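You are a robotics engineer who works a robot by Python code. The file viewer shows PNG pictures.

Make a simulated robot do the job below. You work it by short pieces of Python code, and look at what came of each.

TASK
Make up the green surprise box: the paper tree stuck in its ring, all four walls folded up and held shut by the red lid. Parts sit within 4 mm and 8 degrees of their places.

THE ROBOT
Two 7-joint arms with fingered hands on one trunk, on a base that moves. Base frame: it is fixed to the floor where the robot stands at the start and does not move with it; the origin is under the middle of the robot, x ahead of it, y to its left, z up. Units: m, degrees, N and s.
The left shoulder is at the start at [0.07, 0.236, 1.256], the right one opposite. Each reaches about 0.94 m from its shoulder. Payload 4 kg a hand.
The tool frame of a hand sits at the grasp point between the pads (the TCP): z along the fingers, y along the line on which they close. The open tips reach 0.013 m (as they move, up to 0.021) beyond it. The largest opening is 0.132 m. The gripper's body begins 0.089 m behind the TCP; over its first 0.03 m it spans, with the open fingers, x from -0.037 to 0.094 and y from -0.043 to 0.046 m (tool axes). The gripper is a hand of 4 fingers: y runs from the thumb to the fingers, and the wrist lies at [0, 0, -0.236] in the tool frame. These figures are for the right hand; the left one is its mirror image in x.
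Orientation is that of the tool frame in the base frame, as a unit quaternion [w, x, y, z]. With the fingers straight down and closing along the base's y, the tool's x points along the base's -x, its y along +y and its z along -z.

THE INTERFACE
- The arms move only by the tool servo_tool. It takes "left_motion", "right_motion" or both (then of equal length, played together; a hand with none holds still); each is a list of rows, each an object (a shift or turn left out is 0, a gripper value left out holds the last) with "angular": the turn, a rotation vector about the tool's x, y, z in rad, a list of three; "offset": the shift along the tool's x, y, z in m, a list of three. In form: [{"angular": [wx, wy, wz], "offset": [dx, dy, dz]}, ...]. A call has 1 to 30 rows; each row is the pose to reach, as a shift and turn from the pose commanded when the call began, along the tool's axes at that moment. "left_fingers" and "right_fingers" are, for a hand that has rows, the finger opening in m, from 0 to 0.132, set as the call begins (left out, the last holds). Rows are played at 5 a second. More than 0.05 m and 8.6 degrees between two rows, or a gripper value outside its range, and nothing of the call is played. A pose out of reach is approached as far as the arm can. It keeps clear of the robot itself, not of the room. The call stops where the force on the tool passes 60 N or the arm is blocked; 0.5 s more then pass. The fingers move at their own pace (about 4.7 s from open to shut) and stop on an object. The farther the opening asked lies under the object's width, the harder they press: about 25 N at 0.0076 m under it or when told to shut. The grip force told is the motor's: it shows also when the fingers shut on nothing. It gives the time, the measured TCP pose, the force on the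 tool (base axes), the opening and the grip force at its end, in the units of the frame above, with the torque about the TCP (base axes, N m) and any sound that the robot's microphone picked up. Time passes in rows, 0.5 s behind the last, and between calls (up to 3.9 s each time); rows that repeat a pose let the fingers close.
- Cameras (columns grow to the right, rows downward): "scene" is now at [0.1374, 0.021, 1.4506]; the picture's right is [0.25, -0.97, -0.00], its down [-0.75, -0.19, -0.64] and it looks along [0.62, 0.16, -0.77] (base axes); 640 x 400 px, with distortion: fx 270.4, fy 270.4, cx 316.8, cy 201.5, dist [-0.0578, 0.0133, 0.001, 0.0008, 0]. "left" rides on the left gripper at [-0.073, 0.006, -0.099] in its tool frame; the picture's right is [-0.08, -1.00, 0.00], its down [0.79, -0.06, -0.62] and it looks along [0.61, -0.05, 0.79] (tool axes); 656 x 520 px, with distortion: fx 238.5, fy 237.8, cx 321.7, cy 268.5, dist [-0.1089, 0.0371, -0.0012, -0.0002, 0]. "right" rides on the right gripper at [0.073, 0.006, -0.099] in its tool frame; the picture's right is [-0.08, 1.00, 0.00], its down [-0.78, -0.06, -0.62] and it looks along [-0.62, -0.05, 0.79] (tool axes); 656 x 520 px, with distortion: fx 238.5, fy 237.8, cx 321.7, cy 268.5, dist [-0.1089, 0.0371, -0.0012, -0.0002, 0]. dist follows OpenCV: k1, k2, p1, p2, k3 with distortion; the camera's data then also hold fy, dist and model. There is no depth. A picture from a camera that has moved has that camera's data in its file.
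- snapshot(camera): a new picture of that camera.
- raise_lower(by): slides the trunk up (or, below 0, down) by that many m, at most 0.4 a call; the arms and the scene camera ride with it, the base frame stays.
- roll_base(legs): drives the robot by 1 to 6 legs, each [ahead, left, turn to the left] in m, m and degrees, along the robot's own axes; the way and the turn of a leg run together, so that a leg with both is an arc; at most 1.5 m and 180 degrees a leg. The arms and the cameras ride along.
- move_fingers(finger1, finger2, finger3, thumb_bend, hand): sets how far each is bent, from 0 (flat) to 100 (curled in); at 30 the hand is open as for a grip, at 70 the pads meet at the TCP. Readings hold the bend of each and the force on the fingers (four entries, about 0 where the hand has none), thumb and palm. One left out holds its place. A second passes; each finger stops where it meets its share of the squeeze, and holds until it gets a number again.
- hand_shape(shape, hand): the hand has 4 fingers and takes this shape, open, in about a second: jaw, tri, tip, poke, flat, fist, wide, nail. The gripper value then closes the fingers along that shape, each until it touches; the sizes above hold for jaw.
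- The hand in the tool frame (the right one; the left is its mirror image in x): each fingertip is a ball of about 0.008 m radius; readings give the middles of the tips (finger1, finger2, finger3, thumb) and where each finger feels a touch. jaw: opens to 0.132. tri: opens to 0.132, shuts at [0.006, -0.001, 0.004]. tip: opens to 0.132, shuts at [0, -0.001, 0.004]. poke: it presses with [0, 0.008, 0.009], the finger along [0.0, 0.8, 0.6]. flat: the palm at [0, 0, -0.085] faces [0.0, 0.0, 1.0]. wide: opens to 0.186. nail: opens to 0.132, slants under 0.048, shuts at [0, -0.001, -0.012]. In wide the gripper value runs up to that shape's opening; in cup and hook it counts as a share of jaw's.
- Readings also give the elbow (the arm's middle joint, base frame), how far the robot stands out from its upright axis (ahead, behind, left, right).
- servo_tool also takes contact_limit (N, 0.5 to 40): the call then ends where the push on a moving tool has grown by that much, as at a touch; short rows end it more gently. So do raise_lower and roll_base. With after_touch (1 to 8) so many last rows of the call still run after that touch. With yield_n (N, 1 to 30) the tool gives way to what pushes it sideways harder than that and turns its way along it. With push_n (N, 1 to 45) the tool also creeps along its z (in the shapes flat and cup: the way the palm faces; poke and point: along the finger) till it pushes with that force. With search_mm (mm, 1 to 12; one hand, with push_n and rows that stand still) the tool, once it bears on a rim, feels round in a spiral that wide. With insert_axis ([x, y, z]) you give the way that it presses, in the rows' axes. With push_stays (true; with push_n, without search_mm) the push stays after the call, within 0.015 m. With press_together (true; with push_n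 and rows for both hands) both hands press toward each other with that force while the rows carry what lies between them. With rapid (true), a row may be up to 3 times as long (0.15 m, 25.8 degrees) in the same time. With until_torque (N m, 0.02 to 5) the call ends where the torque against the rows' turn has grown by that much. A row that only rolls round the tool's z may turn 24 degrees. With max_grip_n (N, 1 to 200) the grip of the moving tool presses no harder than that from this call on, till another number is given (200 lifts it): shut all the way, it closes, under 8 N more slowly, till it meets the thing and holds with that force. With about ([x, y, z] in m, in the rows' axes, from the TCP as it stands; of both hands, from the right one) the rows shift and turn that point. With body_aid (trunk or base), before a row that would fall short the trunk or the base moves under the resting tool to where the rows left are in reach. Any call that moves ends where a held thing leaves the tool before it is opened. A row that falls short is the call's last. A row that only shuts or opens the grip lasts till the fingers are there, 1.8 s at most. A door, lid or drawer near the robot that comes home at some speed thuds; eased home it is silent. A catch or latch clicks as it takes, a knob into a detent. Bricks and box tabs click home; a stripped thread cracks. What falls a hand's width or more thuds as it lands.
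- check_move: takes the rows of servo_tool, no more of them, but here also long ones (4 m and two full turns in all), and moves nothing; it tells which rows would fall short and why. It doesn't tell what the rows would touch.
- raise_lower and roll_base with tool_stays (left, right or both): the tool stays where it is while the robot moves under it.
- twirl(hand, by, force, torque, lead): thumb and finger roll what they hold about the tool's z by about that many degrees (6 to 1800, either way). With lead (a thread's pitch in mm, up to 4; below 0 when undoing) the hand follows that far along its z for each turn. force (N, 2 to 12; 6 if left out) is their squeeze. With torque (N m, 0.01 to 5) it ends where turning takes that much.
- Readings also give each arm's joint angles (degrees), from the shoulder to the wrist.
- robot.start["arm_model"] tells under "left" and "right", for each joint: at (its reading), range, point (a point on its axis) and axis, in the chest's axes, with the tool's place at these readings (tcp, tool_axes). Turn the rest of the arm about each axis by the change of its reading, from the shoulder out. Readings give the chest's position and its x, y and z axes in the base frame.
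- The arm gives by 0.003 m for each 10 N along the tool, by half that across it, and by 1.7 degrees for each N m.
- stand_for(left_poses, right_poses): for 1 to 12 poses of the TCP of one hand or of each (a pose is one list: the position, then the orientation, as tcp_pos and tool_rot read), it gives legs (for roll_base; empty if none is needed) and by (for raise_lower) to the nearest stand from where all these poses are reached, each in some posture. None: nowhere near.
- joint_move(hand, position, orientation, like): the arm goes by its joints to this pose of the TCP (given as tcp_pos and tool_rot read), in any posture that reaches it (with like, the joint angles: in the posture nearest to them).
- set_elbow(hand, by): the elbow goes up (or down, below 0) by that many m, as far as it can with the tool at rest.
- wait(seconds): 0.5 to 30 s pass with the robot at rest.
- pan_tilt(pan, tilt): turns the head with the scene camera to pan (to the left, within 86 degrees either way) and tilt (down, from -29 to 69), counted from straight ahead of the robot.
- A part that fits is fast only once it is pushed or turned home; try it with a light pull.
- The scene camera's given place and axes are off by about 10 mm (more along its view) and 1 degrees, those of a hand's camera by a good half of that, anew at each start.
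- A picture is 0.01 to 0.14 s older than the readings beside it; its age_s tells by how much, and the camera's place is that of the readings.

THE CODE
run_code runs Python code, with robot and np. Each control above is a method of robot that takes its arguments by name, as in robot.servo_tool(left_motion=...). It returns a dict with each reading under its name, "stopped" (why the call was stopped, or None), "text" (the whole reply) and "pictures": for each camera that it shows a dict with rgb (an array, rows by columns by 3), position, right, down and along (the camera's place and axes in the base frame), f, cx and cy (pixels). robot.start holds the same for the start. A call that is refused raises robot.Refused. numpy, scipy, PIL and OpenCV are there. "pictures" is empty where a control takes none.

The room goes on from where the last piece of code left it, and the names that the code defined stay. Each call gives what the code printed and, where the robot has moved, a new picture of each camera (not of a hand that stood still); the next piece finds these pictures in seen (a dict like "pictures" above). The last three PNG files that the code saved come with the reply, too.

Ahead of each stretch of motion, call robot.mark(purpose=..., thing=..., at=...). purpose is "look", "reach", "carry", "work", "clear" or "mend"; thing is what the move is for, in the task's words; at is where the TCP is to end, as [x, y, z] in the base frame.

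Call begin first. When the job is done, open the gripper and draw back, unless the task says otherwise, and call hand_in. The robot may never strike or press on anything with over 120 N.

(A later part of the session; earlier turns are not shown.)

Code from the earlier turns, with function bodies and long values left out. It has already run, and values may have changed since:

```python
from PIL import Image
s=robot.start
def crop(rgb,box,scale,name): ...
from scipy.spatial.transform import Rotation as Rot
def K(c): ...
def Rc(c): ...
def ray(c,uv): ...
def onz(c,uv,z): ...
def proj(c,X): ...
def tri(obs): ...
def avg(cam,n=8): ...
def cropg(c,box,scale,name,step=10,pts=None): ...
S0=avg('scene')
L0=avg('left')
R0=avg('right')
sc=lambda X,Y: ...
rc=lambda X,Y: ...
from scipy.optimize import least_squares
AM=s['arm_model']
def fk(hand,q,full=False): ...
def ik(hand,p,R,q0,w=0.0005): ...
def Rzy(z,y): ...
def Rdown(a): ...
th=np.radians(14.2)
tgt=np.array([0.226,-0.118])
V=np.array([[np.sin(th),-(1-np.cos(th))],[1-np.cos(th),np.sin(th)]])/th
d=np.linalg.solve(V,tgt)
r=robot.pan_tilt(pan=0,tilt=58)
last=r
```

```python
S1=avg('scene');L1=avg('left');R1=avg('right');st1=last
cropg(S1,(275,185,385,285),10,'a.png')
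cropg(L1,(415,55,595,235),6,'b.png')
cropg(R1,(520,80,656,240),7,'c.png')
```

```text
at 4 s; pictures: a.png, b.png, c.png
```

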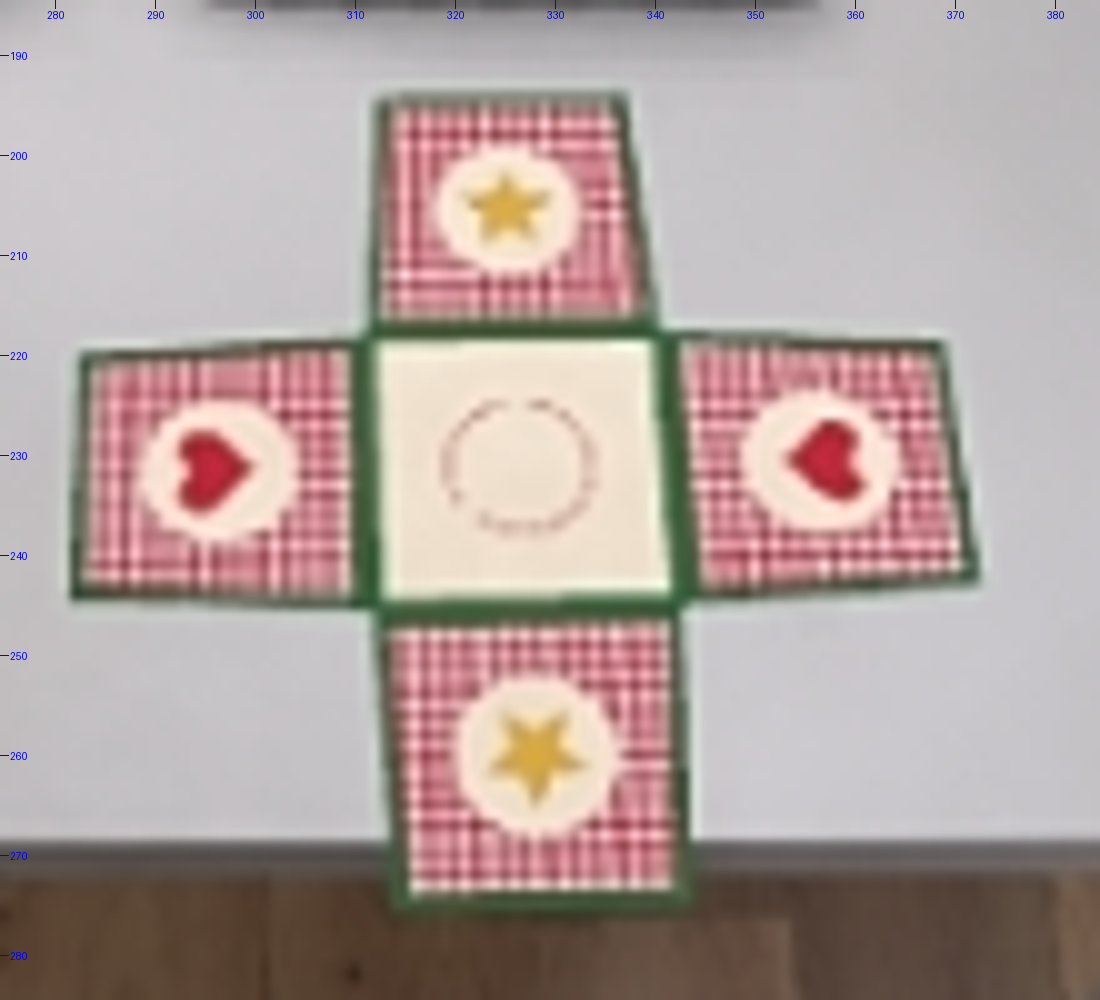

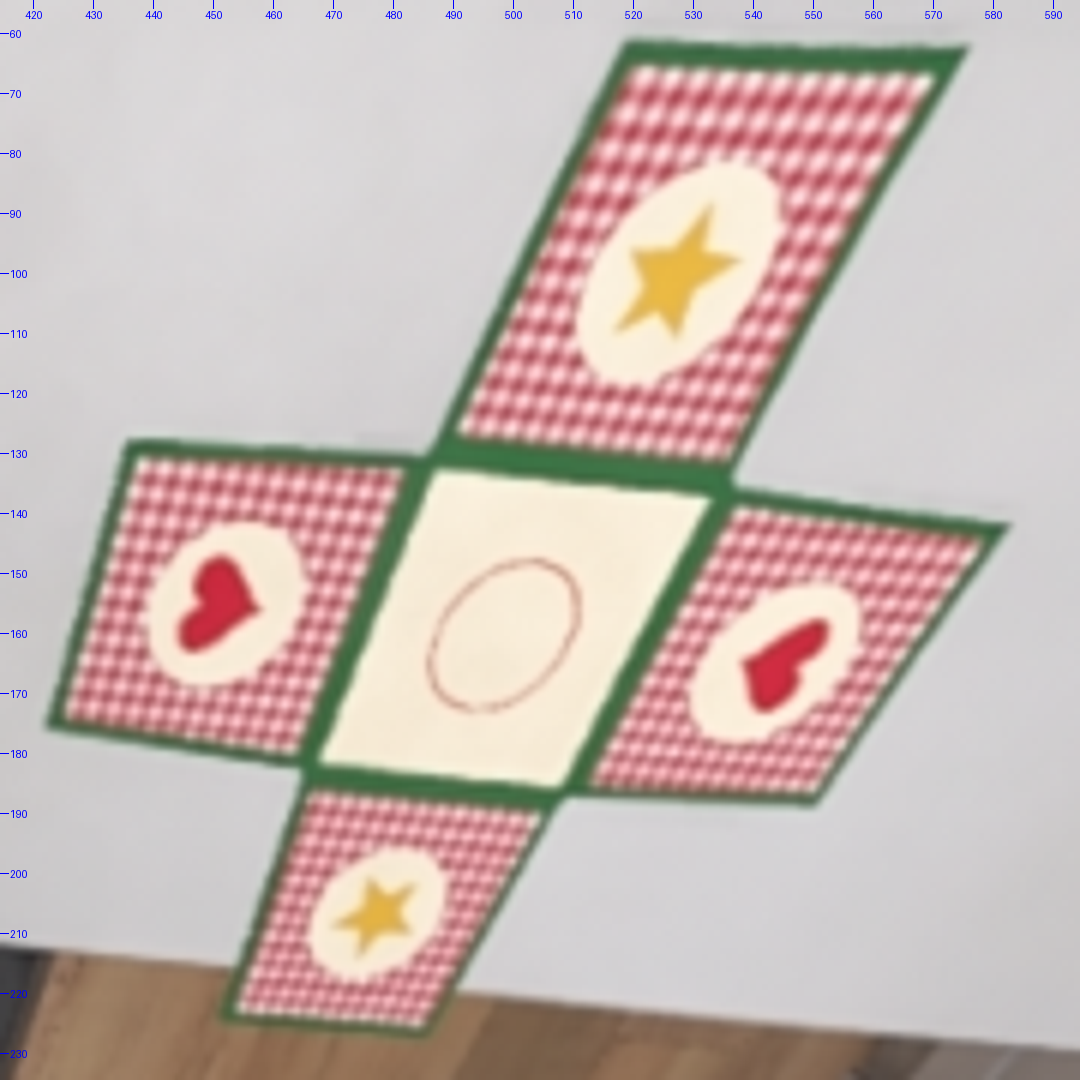

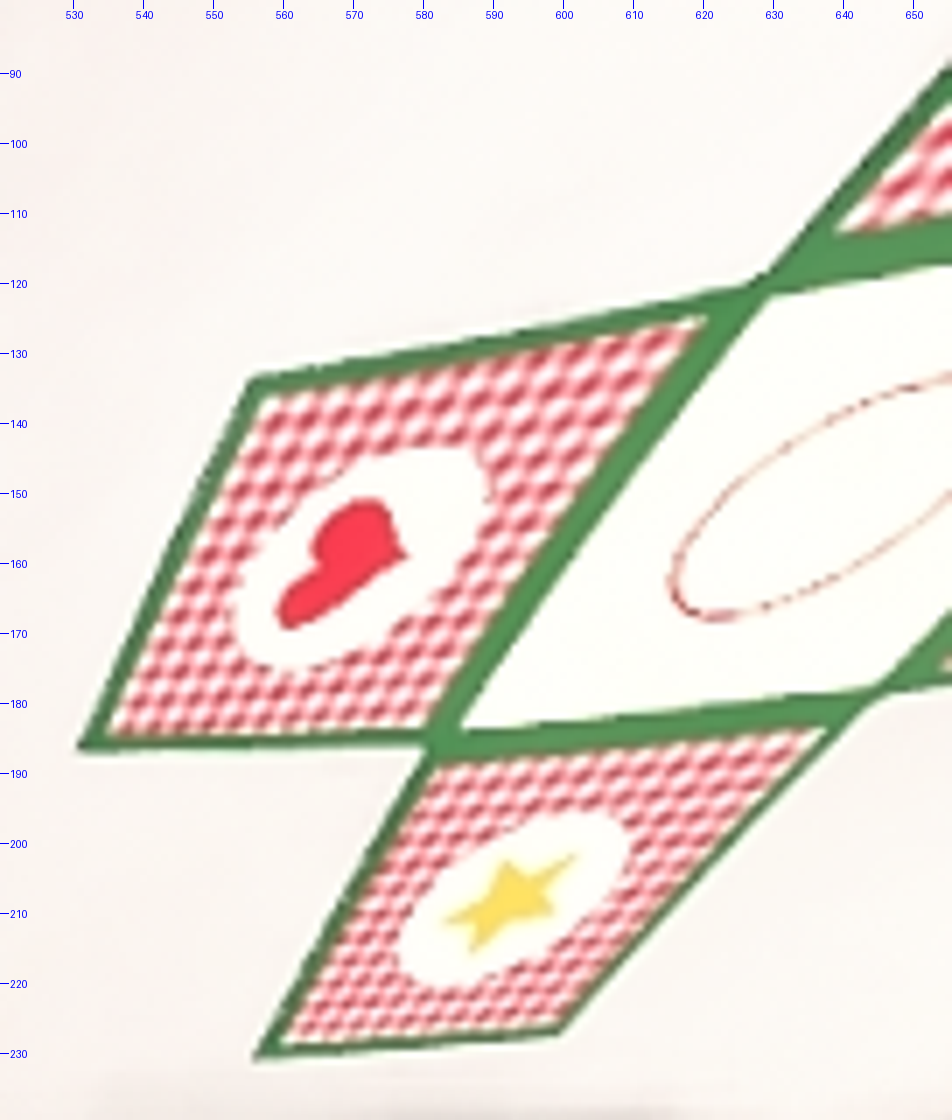

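```python
cropg(S1,(145,170,265,245),10,'a.png')
cropg(L1,(190,35,395,165),6,'b.png')
cropg(S1,(0,75,190,215),6,'c.png')
```

```text
at 4 s; pictures: a.png, b.png, c.png
```

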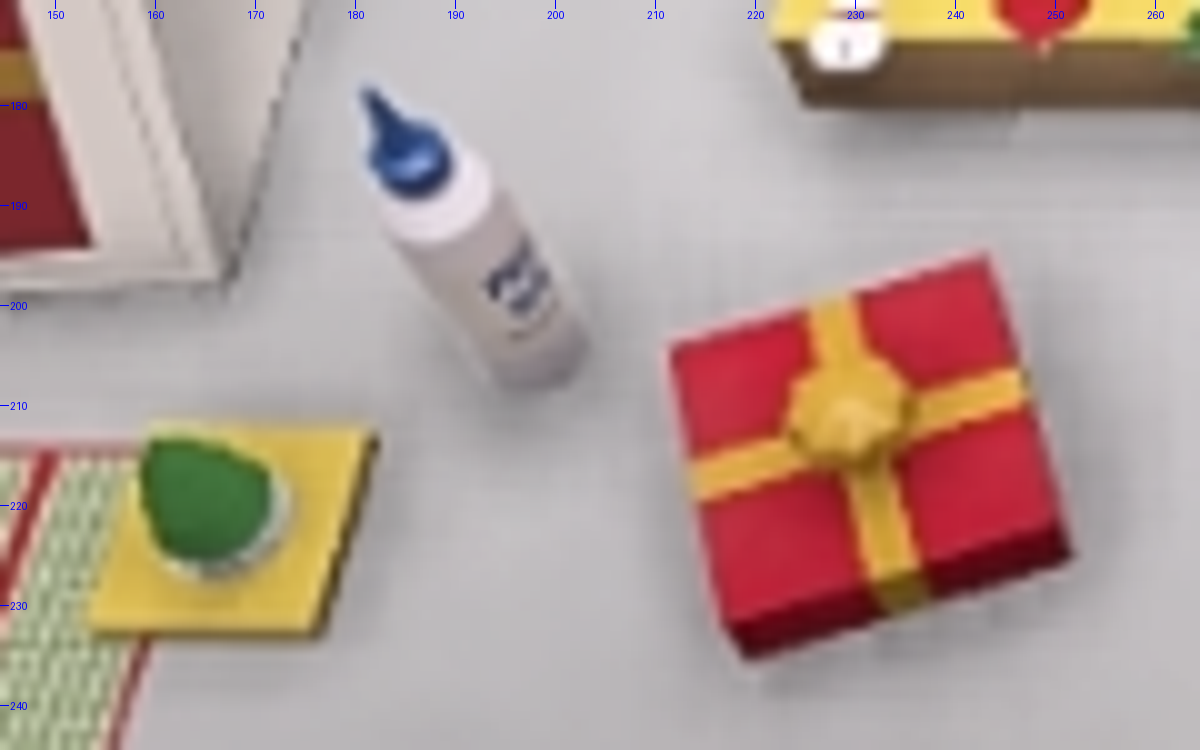

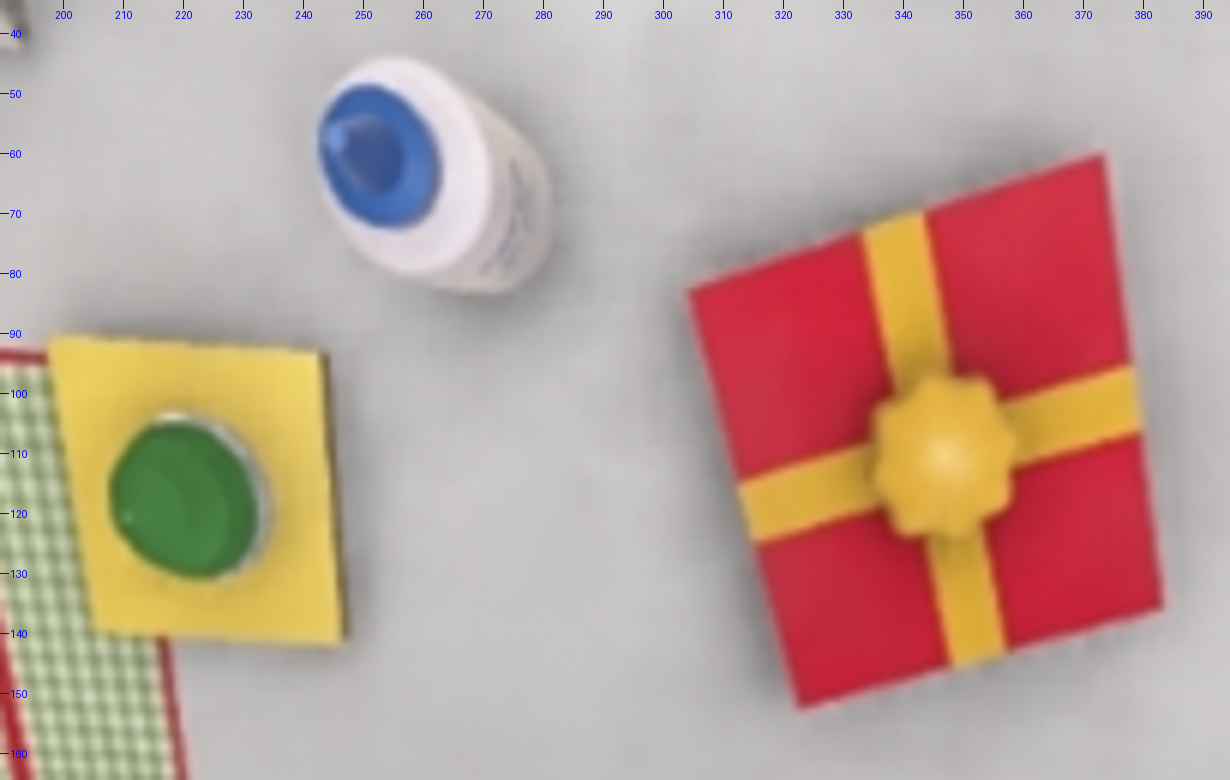

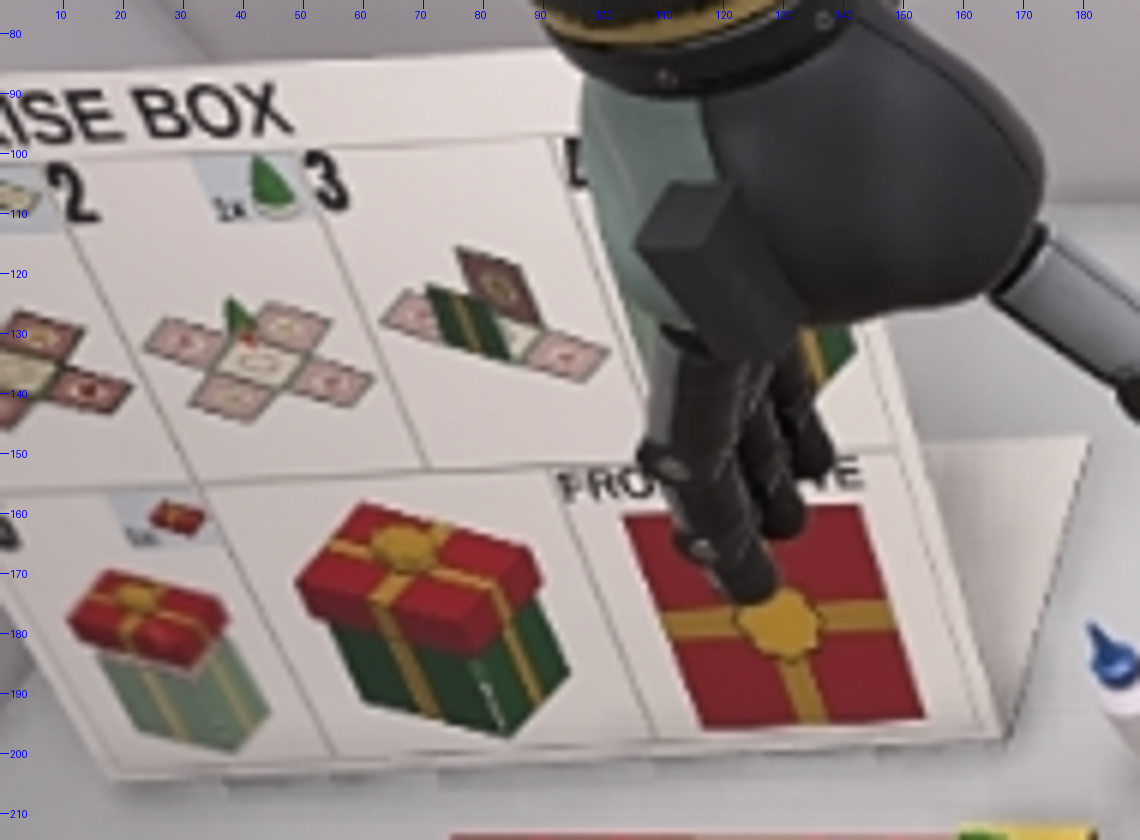

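```python
def cc(o,sc_): return lambda X,Y:(o[0]+X/sc_-.5,o[1]+Y/sc_-.5)
OBS=[] # (camname, camdict, pointname, uv, sigma)
def add(cam,c,f,d,sig=0.5):
    for k,v in d.items(): OBS.append((cam,c,k,np.array(f(*v) if f else v,float),sig))
add('scene',S1,cc((275,185),10),dict(FL=(374,93),FR=(628,90),LF=(77,352),LN=(69,603),RF=(946,339),RN=(981,584),NL=(394,913),NR=(692,909),cFL=(375,341),cFR=(654,338),cNR=(671,593),cNL=(383,598),ring=(520,466)))
add('left',L1,cc((415,55),6),dict(FL=(623,39),FR=(971,45),LF=(125,438),LN=(45,728),RF=(1014,523),RN=(817,808),NL=(216,1023),NR=(430,1038),cFL=(431,468),cFR=(713,496),cNR=(562,788),cNL=(318,763),ring=(503,637)))
add('right',R1,cc((520,80),7),dict(RN=(250,377),RF=(76,752),FR=(251,1061),FL=(562,1036),cFR=(458,730),cNR=(768,297),cFL=(882,686)))
add('scene',S0,sc,dict(FL=(394,131),FR=(648,130),LF=(120,362),LN=(146,588),RF=(1010,360),RN=(1082,577),NL=(520,872),NR=(828,872),ring=(592,464)),1.)
add('right',R0,rc,dict(NL=(640,92),NR=(228,192),LN=(976,316),LF=(828,567),FL=(338,878),ring=(294,580)),1.)
add('left',L0,None,dict(NL=(547.5,73),NR=(623,49.5),pNL=(208.5,31),pNR=(257,18.5)),1.5)
add('scene',S1,cc((145,170),10),dict(pNL=(85,632),pNR=(313,632),pFR=(372,428),lFL=(668,347),lFR=(988,253),lNR=(1060,520),lNL=(728,626),glue=(368,92),tip=(152,442)))
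add('left',L1,cc((190,35),6),dict(pNL=(97,631),pNR=(342,646),pFR=(320,353),lFL=(687,290),lFR=(1105,153),lNR=(1165,608),lNL=(798,711),glue=(333,135),tip=(128,517)))
add('scene',S0,None,dict(pNL=(229.3,212.8),pNR=(249.5,213.2),lNL=(286.3,212.3),lNR=(313.8,204),lFR=(305,184.3),tip=(238,195.2)),1.)
CAL={k:np.zeros(6) for k in ('scene','left','right')}
def fix(cam,c,cal=None):
    p=CAL[cam] if cal is None else cal
    R=Rc(c);R2=R@Rot.from_rotvec(p[3:]).as_matrix()
    d=dict(c);d['position']=np.array(c['position'])+R@p[:3];d['right'],d['down'],d['along']=R2.T;return d
FLAT=['FL','FR','LF','LN','RF','RN','NL','NR','cFL','cFR','cNR','cNL','ring']
KNOWN=[] # (cam,c,X,uv,sig)
ZFLAT=[None]
def ba(verbose=True):
    names=sorted({o[2] for o in OBS if sum(p[2]==o[2] for p in OBS)>1})
    X0=np.array([tri([(fix(o[0],o[1]),o[3]) for o in OBS if o[2]==n])[0] for n in names])
    cams=['scene','left','right']
    groups={}
    for o in OBS:
        if o[2] in names: groups.setdefault(id(o[1]),[]).append(o)
    def f(x,rep=False):
        cal={k:x[6*i:6*i+6] for i,k in enumerate(cams)};X=x[18:].reshape(-1,3);res=[]
        for g in groups.values():
            c=fix(g[0][0],g[0][1],cal[g[0][0]])
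            e=proj(c,X[[names.index(o[2]) for o in g]])-np.array([o[3] for o in g])
            if rep: print(g[0][0],len(g),'mean',e.mean(0).round(2),'max',np.abs(e).max().round(2))
            res.append((e/np.array([o[4] for o in g])[:,None]).ravel())
        for cam,c,Xk,uv,sg in KNOWN:
            e=proj(fix(cam,c,cal[cam]),Xk)[0]-uv;res.append(e/sg)
            if rep: print('known',cam,e.round(1))
        for k in cams:
            m=1 if k=='scene' else .6
            res.append(cal[k]/(m*np.array([.007,.007,.012,.012,.012,.012])))
        z=X[[names.index(n) for n in FLAT if n in names],2];res.append((z-z.mean())/.001)
        if ZFLAT[0]: res.append([(z.mean()-ZFLAT[0])/.0005])
        return np.concatenate(res)
    r=least_squares(f,np.r_[np.concatenate([CAL[k] for k in cams]),X0.ravel()],x_scale=.01)
    for i,k in enumerate(cams): CAL[k]=r.x[6*i:6*i+6];print(k,(CAL[k][:3]*1000).round(1),np.degrees(CAL[k][3:]).round(2))
    if verbose: f(r.x,True)
    cov=np.sqrt(np.diag(np.linalg.inv(r.jac.T@r.jac)))[18:].reshape(-1,3)
    PT={n:r.x[18:].reshape(-1,3)[i] for i,n in enumerate(names)}
    if verbose:
        for i,n in enumerate(names): print(n,PT[n].round(4),(cov[i]*1000).round(1))
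    return PT
PT=ba()
cropg(S1,(490,130,640,215),8,'a.png')
cropg(L1,(60,160,560,360),2.5,'b.png',step=20)
cropg(S1,(100,100,240,185),8,'c.png')
```

```text
scene [ 4.8 -0.1  9.5] [-0.09  1.45 -0.03]
left [1.5 0.4 9. ] [ 0.41 -0.22  0.02]
right [ 0.2  2.3 -4.9] [-0.17  0.2  -0.17]
scene 22 mean [-0.02  0.01] max 0.36
left 22 mean [-0.01 -0.01] max 0.34
right 7 mean [-0.03  0.04] max 0.31
scene 15 mean [ 0.12 -0.07] max 0.67
right 6 mean [ 0.16 -0.13] max 0.51
left 4 mean [0.2 0.4] max 1.01
FL [0.7652 0.0054 0.8002] [2.6 2.4 4.1]
FR [ 0.7837 -0.0632  0.7997] [2.6 2.6 4.1]
LF [0.6677 0.0618 0.7999] [2.5 2.3 4.1]
LN [0.6003 0.0432 0.7997] [2.6 2.4 4.1]
NL [ 0.5427 -0.0544  0.7999] [2.7 2.5 4.1]
NR [ 0.5608 -0.123   0.7996] [2.8 2.6 4.1]
RF [ 0.7267 -0.1614  0.8001] [2.7 2.7 4.1]
RN [ 0.6592 -0.1795  0.8   ] [2.8 2.7 4.1]
cFL [ 0.6891 -0.0132  0.8002] [2.6 2.5 4. ]
cFR [ 0.7078 -0.0847  0.8006] [2.6 2.6 4.1]
cNL [ 0.619  -0.0331  0.8001] [2.6 2.5 4.1]
cNR [ 0.6379 -0.1036  0.8003] [2.7 2.6 4. ]
glue [0.658  0.2994 0.9162] [2.5 2.1 4.5]
lFL [0.6564 0.2524 0.8208] [2.4 2.1 4.8]
lFR [0.7043 0.1807 0.821 ] [2.5 2.2 4.6]
lNL [0.5847 0.2042 0.8197] [2.5 2.1 4.2]
lNR [0.6332 0.133  0.8213] [2.5 2.2 4.2]
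pFR [0.6213 0.3271 0.8057] [2.5 2.2 5. ]
pNL [0.5488 0.3712 0.8054] [2.4 2.1 4.4]
pNR [0.5629 0.3128 0.8065] [2.4 2.  4.3]
ring [ 0.6635 -0.0588  0.8   ] [2.7 2.5 4.1]
tip [0.5854 0.3491 0.8506] [2.5 2.2 4.4]
at 4 s; pictures: a.png, b.png, c.png
```

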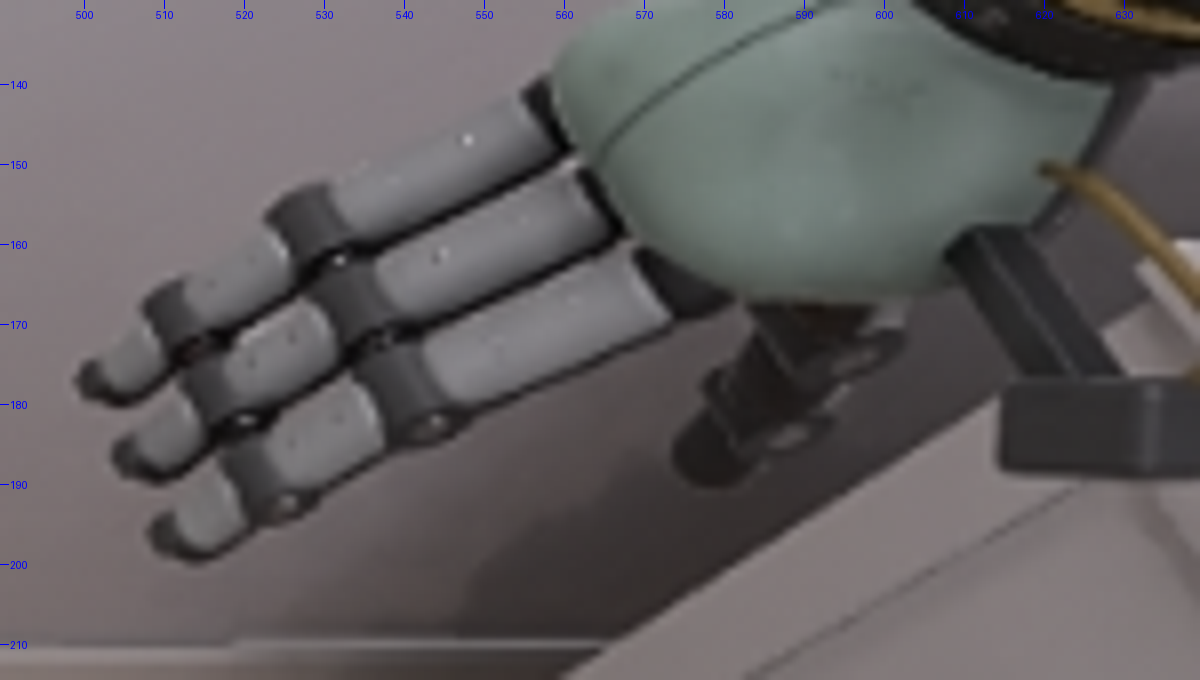

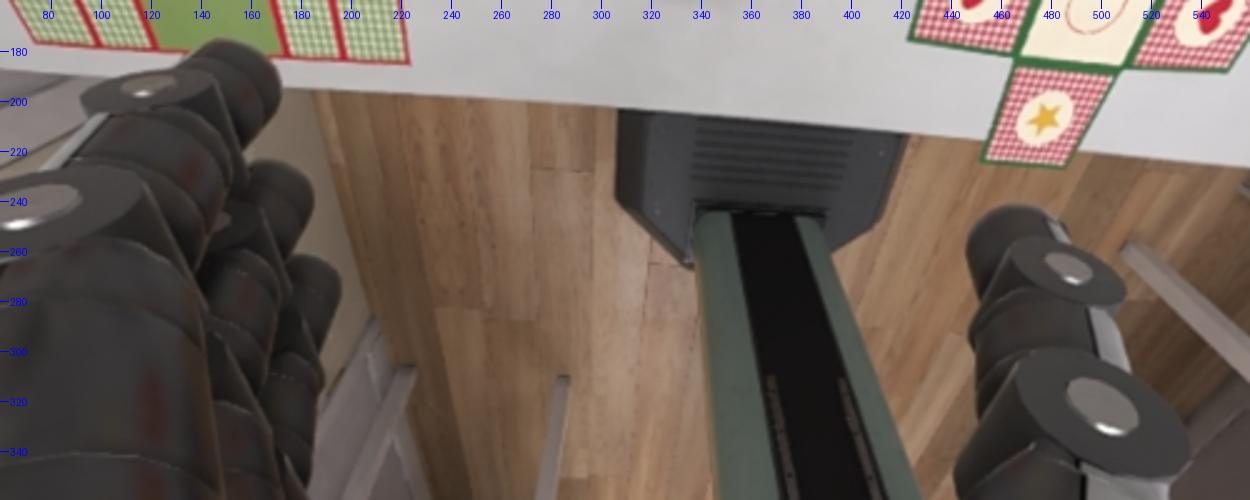

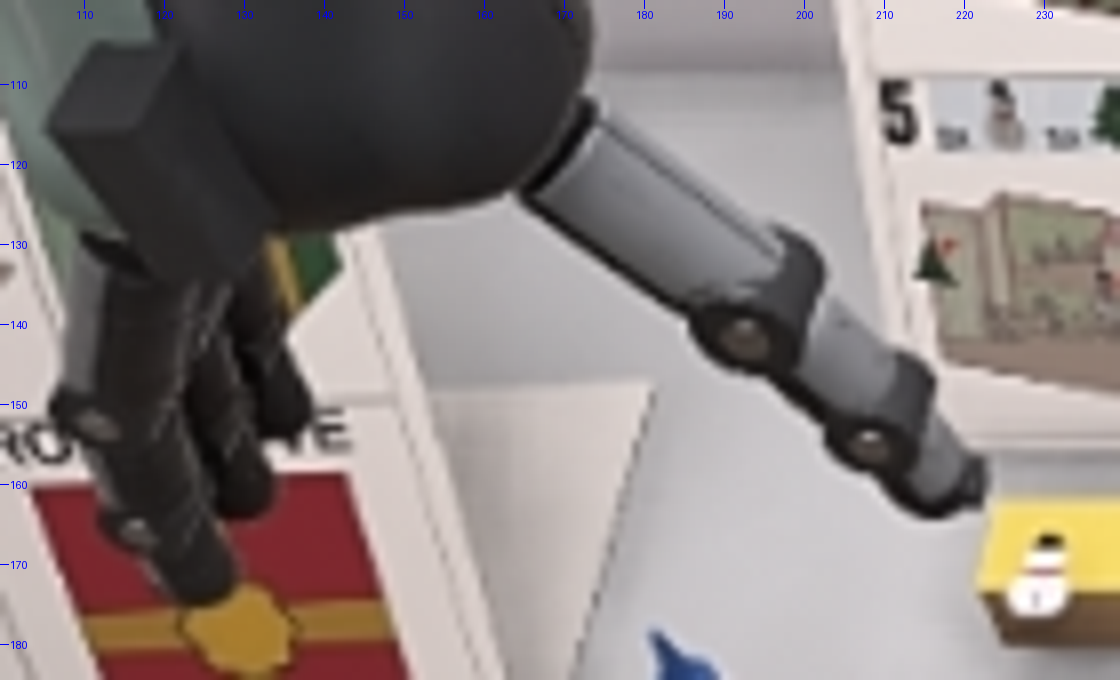

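```python
def q2R(q): return Rot.from_quat([q[1],q[2],q[3],q[0]]).as_matrix()
def R2q(R):
    q=Rot.from_matrix(R).as_quat();return [float(q[3]),float(q[0]),float(q[1]),float(q[2])]
def pose(h,r=None):
    r=r or last;return np.array(r[h+'_tcp_pos'],float),q2R(r[h+'_tool_rot'])
def tips(h,r=None):
    r=r or last;p,R=pose(h,r);return p+np.array(r[h+'_fingertips'])@R.T
def sph(c,X,rad,n=16):
    d=X-np.array(c['position']);d/=np.linalg.norm(d);a=np.cross(d,[0.3,0.5,1]);a/=np.linalg.norm(a);b=np.cross(d,a)
    return proj(c,[X+rad*(a*np.cos(t)+b*np.sin(t)) for t in np.linspace(0,2*np.pi,n,endpoint=False)])
c=fix('left',L1);cropg(c,(110,165,520,310),3.6,'a.png',step=20,pts=np.vstack([sph(c,X,.008) for X in tips('left')]))
c=fix('right',R1);cropg(c,(160,185,520,310),4,'b.png',step=20,pts=np.vstack([sph(c,X,.008) for X in tips('right')]))
c=fix('scene',S1);pp=np.vstack([sph(c,X,.008,8) for X in np.vstack([tips('right'),tips('left')])])
cropg(c,(490,160,600,210),10,'t1.png',pts=pp);cropg(c,(115,135,230,185),10,'t2.png',pts=pp)
def stack(names,out,vert=True):
    import os
    ims=[Image.open(n).copy() for n in names]
    for n in names: os.remove(n)
    if vert:
        im=Image.new('RGB',(max(i.width for i in ims),sum(i.height for i in ims)));y=0
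        for i in ims: im.paste(i,(0,y));y+=i.height
    else:
        im=Image.new('RGB',(sum(i.width for i in ims),max(i.height for i in ims)));x=0
        for i in ims: im.paste(i,(x,0));x+=i.width
    im.save(out)
stack(['t1.png','t2.png'],'c.png')
```

```text
at 4 s; pictures: a.png, b.png, c.png
```

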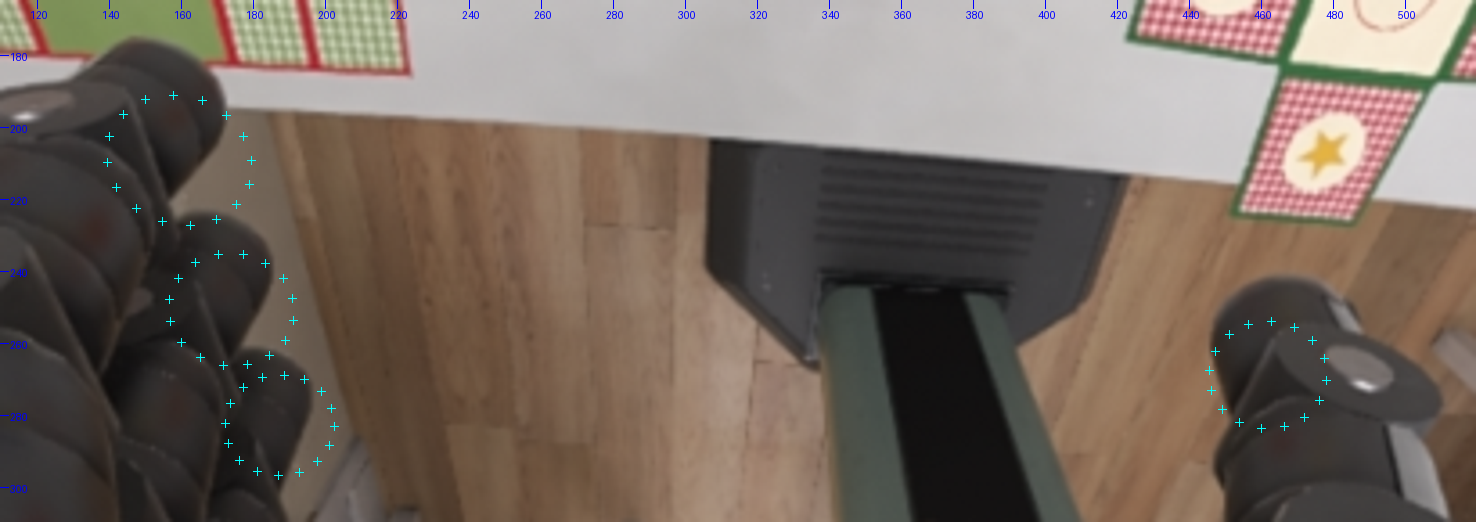

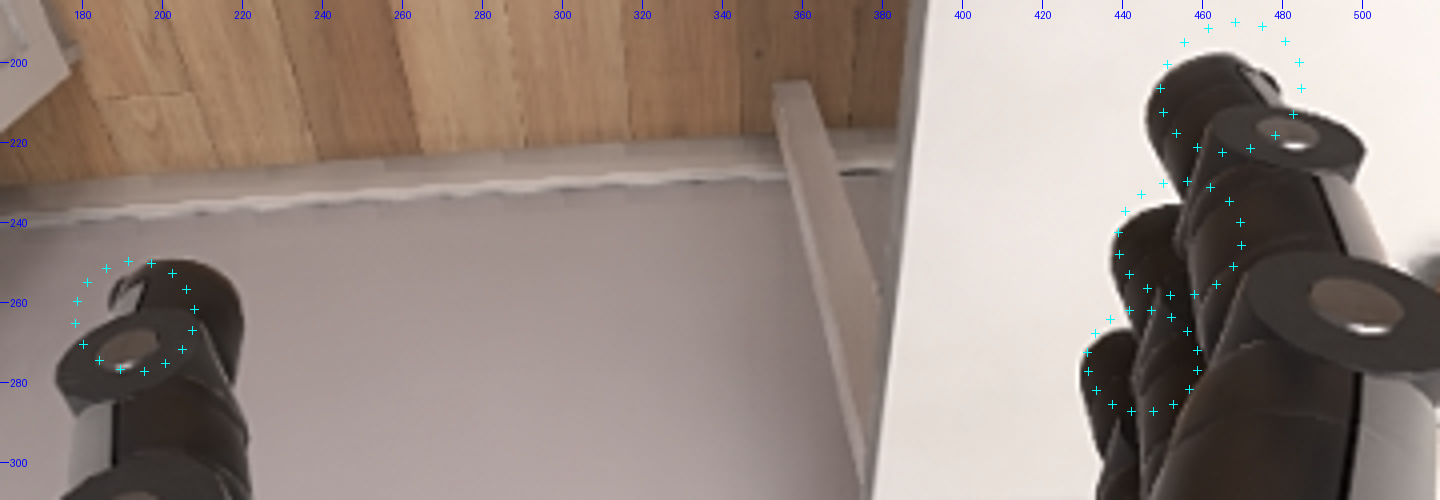

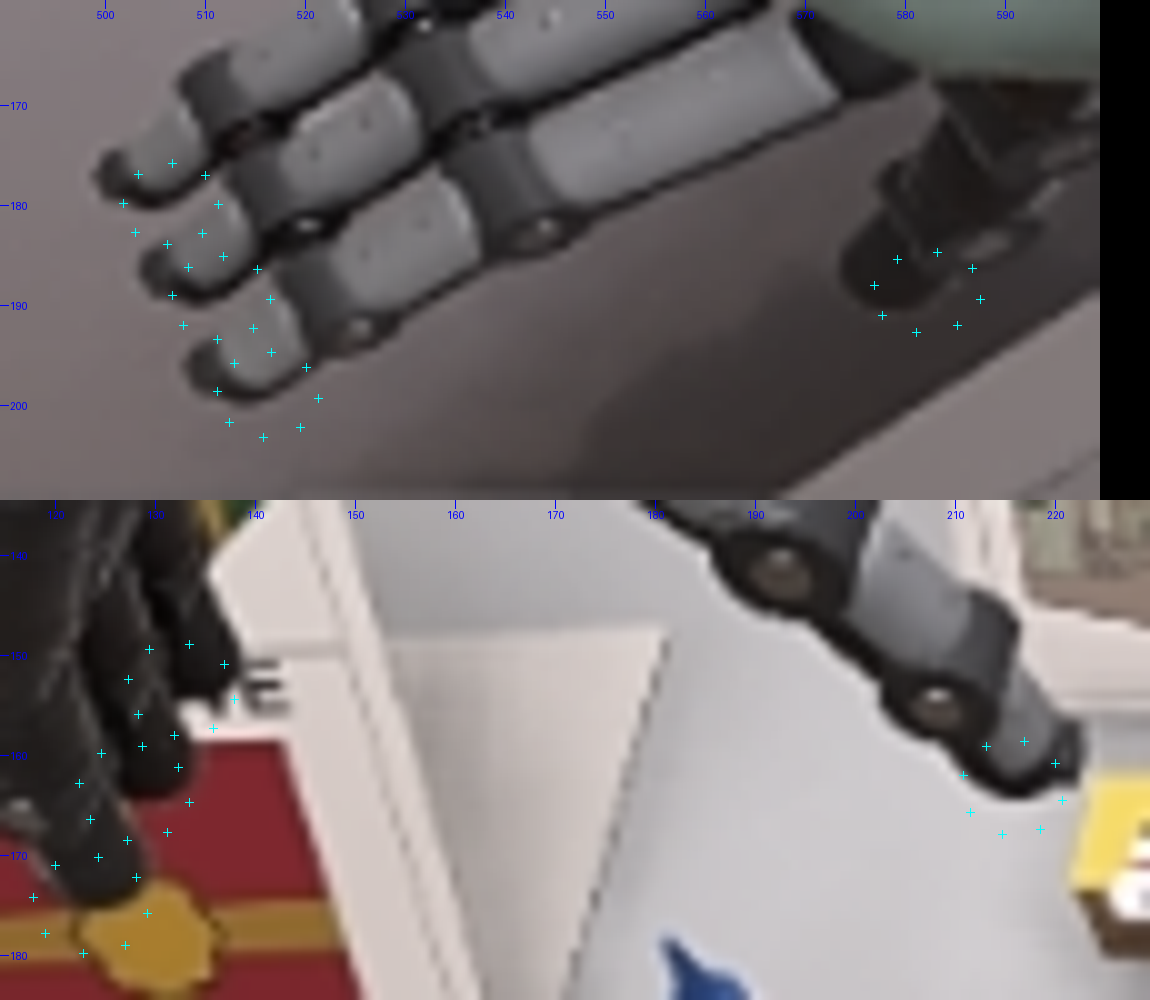

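```python
f=cc((110,165),3.6)
for X,uv in zip(tips('left'),[(153,103),(210,268),(257,398),(1275,331)]): KNOWN.append(('left',L1,X,np.array(f(*uv)),2.))
f=cc((160,185),4)
for X,uv in zip(tips('right'),[(1215,117),(1172,261),(1135,377),(182,315)]): KNOWN.append(('right',R1,X,np.array(f(*uv)),2.))
f=cc((490,160),10)
for X,uv in zip(tips('right'),[(243,362),(190,262),(145,170),(887,268)]): KNOWN.append(('scene',S1,X,np.array(f(*uv)),1.))
f=cc((115,135),10)
for X,uv in zip(tips('left'),[(192,160),(148,252),(95,358),(1015,250)]): KNOWN.append(('scene',S1,X,np.array(f(*uv)),1.))
PT=ba()
```

```text
scene [4.9 8.8 5.2] [ 0.19  1.59 -0.04]
left [ 2.3  6.4 13.4] [ 0.6  -0.2   0.11]
right [ -1.7   1.1 -12.6] [-0.02 -0.18 -0.47]
scene 22 mean [ 0.01 -0.01] max 0.37
left 22 mean [-0.04 -0.01] max 0.49
right 7 mean [-0.01 -0.  ] max 0.27
scene 15 mean [-0.04 -0.03] max 0.54
right 6 mean [-0.07  0.05] max 0.54
left 4 mean [1.   0.25] max 1.5
known left [0.1 1.3]
known left [-0.3 -0.1]
known left [ 0.9 -1.8]
known left [0.7 1.3]
known right [0.6 0. ]
known right [-0.3 -1. ]
known right [ 0.3 -1.2]
known right [0.  2.6]
known scene [-0.3 -0. ]
known scene [0.4 0.4]
known scene [-0.1  0.5]
known scene [ 0.5 -0.6]
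known scene [-0.2 -0.5]
known scene [-0.5  0.5]
known scene [0.5 0.9]
known scene [0.  0.2]
FL [0.7599 0.0015 0.7999] [1.  0.8 1.5]
FR [ 0.7783 -0.0672  0.7996] [1.  0.9 1.4]
LF [0.6621 0.0584 0.7997] [1.  0.8 1.6]
LN [0.5945 0.0399 0.7995] [1.1 0.9 1.5]
NL [ 0.5367 -0.0575  0.7997] [1.1 1.  1.5]
NR [ 0.5547 -0.1262  0.7994] [1.1 1.  1.4]
RF [ 0.7211 -0.1651  0.8001] [1.  0.9 1.4]
RN [ 0.6534 -0.183   0.8   ] [1.  0.9 1.4]
cFL [ 0.6835 -0.0169  0.7999] [1.  0.9 1.5]
cFR [ 0.7022 -0.0883  0.8006] [1.  0.9 1.4]
cNL [ 0.6132 -0.0365  0.8   ] [1.1 1.  1.6]
cNR [ 0.6321 -0.1071  0.8003] [1.  0.9 1.4]
glue [0.6523 0.2966 0.9155] [0.8 1.  2.5]
lFL [0.6509 0.2493 0.8202] [1.  0.9 2.9]
lFR [0.6989 0.1775 0.8209] [1.  0.8 2.6]
lNL [0.5791 0.2011 0.819 ] [1.1 0.8 2.2]
lNR [0.6276 0.1297 0.8209] [1.  0.9 2.1]
pFR [0.6159 0.3243 0.8048] [1.1 1.3 3.2]
pNL [0.5433 0.3686 0.8044] [1.2 1.3 2.3]
pNR [0.5574 0.31   0.8054] [1.1 1.  2.2]
ring [ 0.6578 -0.0623  0.8   ] [1.1 1.  1.5]
tip [0.5798 0.3463 0.8497] [1.1 1.2 2.4]
at 4 s; pictures: none, as the robot has not moved
```

```python
YAW=14.8
RW=Rot.from_euler('z',YAW,degrees=True).as_matrix();OW=np.array([0.6578,-0.0623,0.80])
def W(u,v=None,z=None):
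    a=np.array([u,v,z],float) if v is not None else np.array(u,float); return OW+a@RW.T
def toW(X): return (np.array(X)-OW)@RW
cS=fix('scene',S1);cL=fix('left',L1)
for k in PT: print(k,toW(PT[k]).round(4))
for n,uv in {'edge1':(280,268.6),'edge2':(380,268.3),'corner':(459,267.5),'cardcorner':(167,198.5),'cardL':(18,204),'bridgeL':(295,185),'bridgeR':(356,185),'rackL':(224.5,180),'rackR':(276,180.5)}.items(): print(n,toW(onz(cS,uv,.80)).round(4))
for n,uv in {'edge1':(420,212.3),'edge2':(590,229),'cardcorner':(195,42)}.items(): print(n,toW(onz(cL,uv,.80)).round(4))
def circ(c,X,rad,n=16): return proj(c,[X+rad*np.array([np.cos(t),np.sin(t),0]) for t in np.linspace(0,2*np.pi,n,endpoint=False)])
T=PT['tip'].copy()
def treepts(c,T,z0=.805): return np.vstack([circ(c,np.r_[T[:2],z0],.016),circ(c,np.r_[T[:2],z0+.02],.011),proj(c,T)])
cropg(cL,(195,90,250,145),12,'t1.png',pts=treepts(cL,T));cropg(cS,(150,203,183,236),20,'t2.png',pts=treepts(cS,T))
c0=fix('scene',S0);cropg(c0,(224,186,257,219),20,'t3.png',pts=treepts(c0,T))
stack(['t1.png','t2.png','t3.png'],'a.png',False)
```

```text
FL [ 1.15e-01  3.56e-02 -1.00e-04]
FR [ 0.1153 -0.0355 -0.0004]
LF [ 0.035   0.1156 -0.0003]
LN [-0.0351  0.115  -0.0005]
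NL [-0.1159  0.0356 -0.0003]
NR [-0.116  -0.0354 -0.0006]
RF [ 3.500e-02 -1.156e-01  1.000e-04]
RN [-0.0351 -0.1155  0.    ]
cFL [ 0.0365  0.0374 -0.0001]
cFR [ 0.0363 -0.0365  0.0006]
cNL [-0.0365  0.0364 -0.    ]
cNR [-0.0363 -0.0367  0.0003]
glue [0.0864 0.3484 0.1155]
lFL [0.073  0.303  0.0202]
lFR [0.1009 0.2213 0.0209]
lNL [-0.0088  0.2747  0.019 ]
lNR [0.0198 0.1934 0.0209]
pFR [0.0582 0.3844 0.0048]
pNL [-0.0006  0.4458  0.0044]
pNR [-0.002   0.3856  0.0054]
ring [0. 0. 0.]
tip [0.029  0.4149 0.0497]
edge1 [-0.0974  0.1158  0.    ]
edge2 [-0.1017 -0.1243  0.    ]
corner [-0.1054 -0.3212  0.    ]
cardcorner [0.1058 0.4395 0.    ]
cardL [0.0942 0.8645 0.    ]
bridgeL [0.1467 0.0836 0.    ]
bridgeR [ 0.1449 -0.0917  0.    ]
rackL [0.1673 0.288  0.    ]
rackR [0.1634 0.1387 0.    ]
edge1 [-0.0963  0.1     0.    ]
edge2 [-0.1032 -0.2445  0.    ]
cardcorner [0.1077 0.4376 0.    ]
at 4 s; pictures: a.png
```

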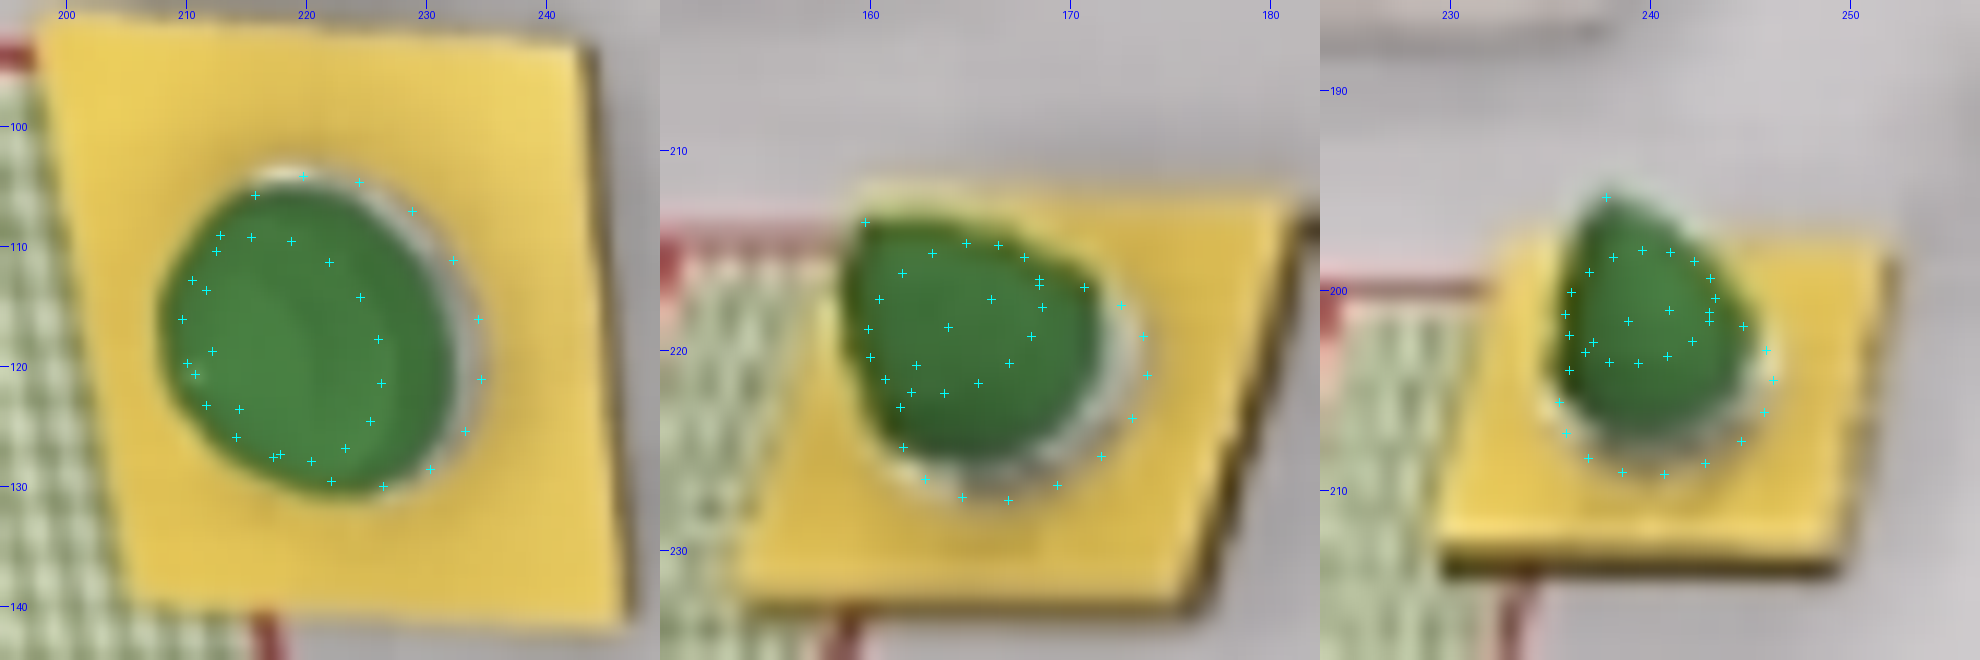

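```python
from scipy.interpolate import PchipInterpolator
from scipy.spatial.transform import Slerp
def RD(a): return Rdown(a+YAW)     # fingers down, tool y at angle a in the work frame
def RWzy(z,y): return RW@Rzy(z,y)
def path(h,wps,n=None,v=0.036,w=7.0,start=None):
    p0,R0=start or pose(h);ps=[p0]+[np.array(p) for p,_ in wps];Rs=[R0]
    for _,R in wps: Rs.append(Rs[-1] if R is None else R)
    d=[max(np.linalg.norm(ps[i+1]-ps[i])/v,np.degrees(Rot.from_matrix(Rs[i].T@Rs[i+1]).magnitude())/w,1e-3) for i in range(len(wps))]
    S=np.r_[0,np.cumsum(d)];n=n or max(2,int(np.ceil(S[-1]))+2)
    sp=np.ones(n);sp[0]=sp[-1]=.4
    if n>4: sp[1]=sp[-2]=.8
    t=np.minimum(np.cumsum(sp)/sp.sum()*S[-1],S[-1])
    Pp=PchipInterpolator(S,np.array(ps))(t);RR=Slerp(S,Rot.from_matrix(Rs))(t).as_matrix()
    return list(zip(Pp,RR))
def rows(h,poses,start=None):
    p0,R0=start or pose(h)
    return [dict(offset=[float(x) for x in R0.T@(p-p0)],angular=[float(x) for x in Rot.from_matrix(R0.T@R).as_rotvec()]) for p,R in poses]
def show(r,hs=('left','right')):
    print('t',r['time'],'stopped:',r['stopped'])
    for l in r['text'].split('\n'):
        if not l.startswith(('left_','right_','time','trunk tr','robot x','stands','chest','head')): print('  >>',l)
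    for h in hs:
        p,R=pose(h,r);Rw=RW.T@R
        print(h,'W',toW(p).round(4),'z',Rw[:,2].round(3),'y',Rw[:,1].round(3),'F',r[h+'_wrist_force'],'open',r[h+'_opening'],'grip',r[h+'_grasp_force'],'ff',r[h+'_finger forces'],'q',r[h+'_joint angles'])
        for k in r:
            if k.startswith(h) and k not in s: print('   ',k,r[k])
def go(left=None,right=None,**kw):
    global last
    a={}
    if left is not None: a['left_motion']=rows('left',left)
    if right is not None: a['right_motion']=rows('right',right)
    last=robot.servo_tool(**a,**kw);show(last,[h for h in('left','right') if h+'_motion' in a]);return last
def chk(left=None,right=None):
    a={}
    if left is not None: a['left_motion']=rows('left',left)
    if right is not None: a['right_motion']=rows('right',right)
    print(robot.check_move(**a)['text'])
def mark(p,t,X): robot.mark(purpose=p,thing=t,at=[round(float(x),4) for x in X])
np.set_printoptions(suppress=True,linewidth=160)
Tw=np.array([0.029,0.4152])
pl=path('left',[(W(0.015,0.37,0.22),RD(150)),(W(*Tw,0.10),RD(180))])
print(len(pl));chk(left=pl)
mark('reach','paper tree',W(*Tw,0.03))
last=robot.hand_shape(shape='tip',hand='left');print(last['left_fingertips'],last['left_bend']);show(last,['left'])
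pl=path('left',[(W(0.015,0.37,0.22),RD(150)),(W(*Tw,0.10),RD(180))])
go(left=pl,left_fingers=0.055);print(last['left_fingertips'],last['left_bend'])
```

```text
15
every row is in reach
left fingertips at the last pose, as now bent (base frame): [[0.501, 0.349, 0.896], [0.507, 0.327, 0.896], [0.513, 0.305, 0.896], [0.652, 0.365, 0.897]]
[[-0.0235, 0.1013, -0.0111], [0.0002, 0.074, 0.0044], [0.0229, 0.1007, -0.0106], [0.0004, -0.0762, 0.0041]] [2.0, 30.0, 2.0, 26.0]
t 4.5 stopped: None
left W [0.     0.278  0.2865] z [ 0.     0.002 -1.   ] y [0.012 1.    0.002] F [0.2, -0.1, 0.3] open 0.1318 grip 0.1 ff [0.1, 0.0, 0.1, 0.1, 0.1, 0.0] q [132.2, 47.2, -113.9, 125.2, -80.9, 27.3, -105.8]
t 8.8 stopped: None
  >> left joints allow a turn about the tool's z of: [130.0, -210.0]
left W [0.0277 0.4145 0.1018] z [-0.    -0.003 -1.   ] y [-1.    -0.001  0.   ] F [0.6, 0.4, -0.4] open 0.0542 grip 0.1 ff [0.1, 0.0, 0.0, 0.0, 0.0, 0.1] q [113.2, 63.0, -127.8, 113.4, -70.2, 3.0, -41.8]
    left joints allow a turn about the tool's z of [130.0, -210.0]
[[-0.0223, 0.1029, -0.0115], [-0.0008, 0.0345, 0.0045], [0.0231, 0.0975, -0.0075], [-0.0001, -0.0366, 0.0034]] [1.0, 53.0, 5.0, 53.0]
at 9 s; pictures: scene, left
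```

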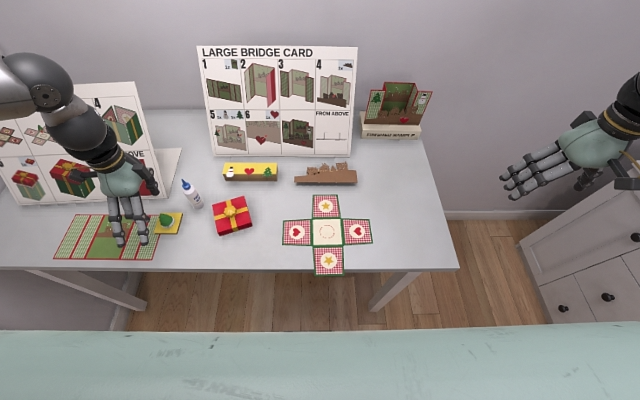

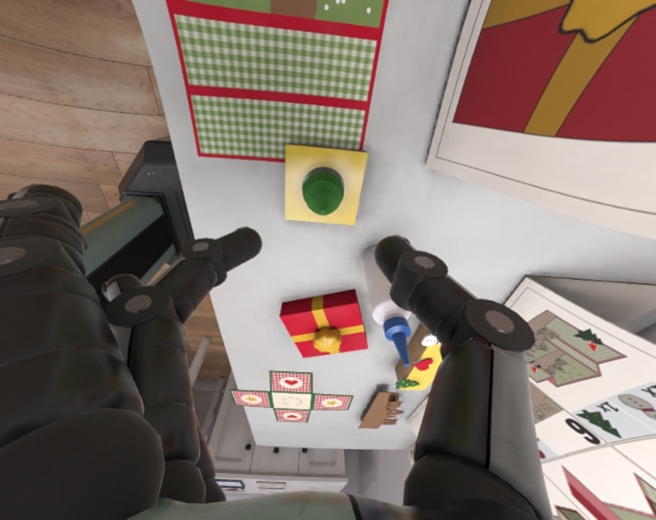

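```python
L2=avg('left');S2=avg('scene');st2=last;c=fix('left',L2)
cropg(c,(275,135,375,235),10,'a.png',pts=np.vstack([treepts(c,T),proj(c,[PT[k] for k in('pNL','pNR','pFR')])]))
cropg(c,(215,215,445,435),5,'b.png',pts=np.vstack([proj(c,list(PT.values()))]+[sph(c,X,.008) for X in tips('left')[[1,3]]]))
cropg(S2,(70,75,190,255),6,'c.png')
```

```text
at 9 s; pictures: a.png, b.png, c.png
```

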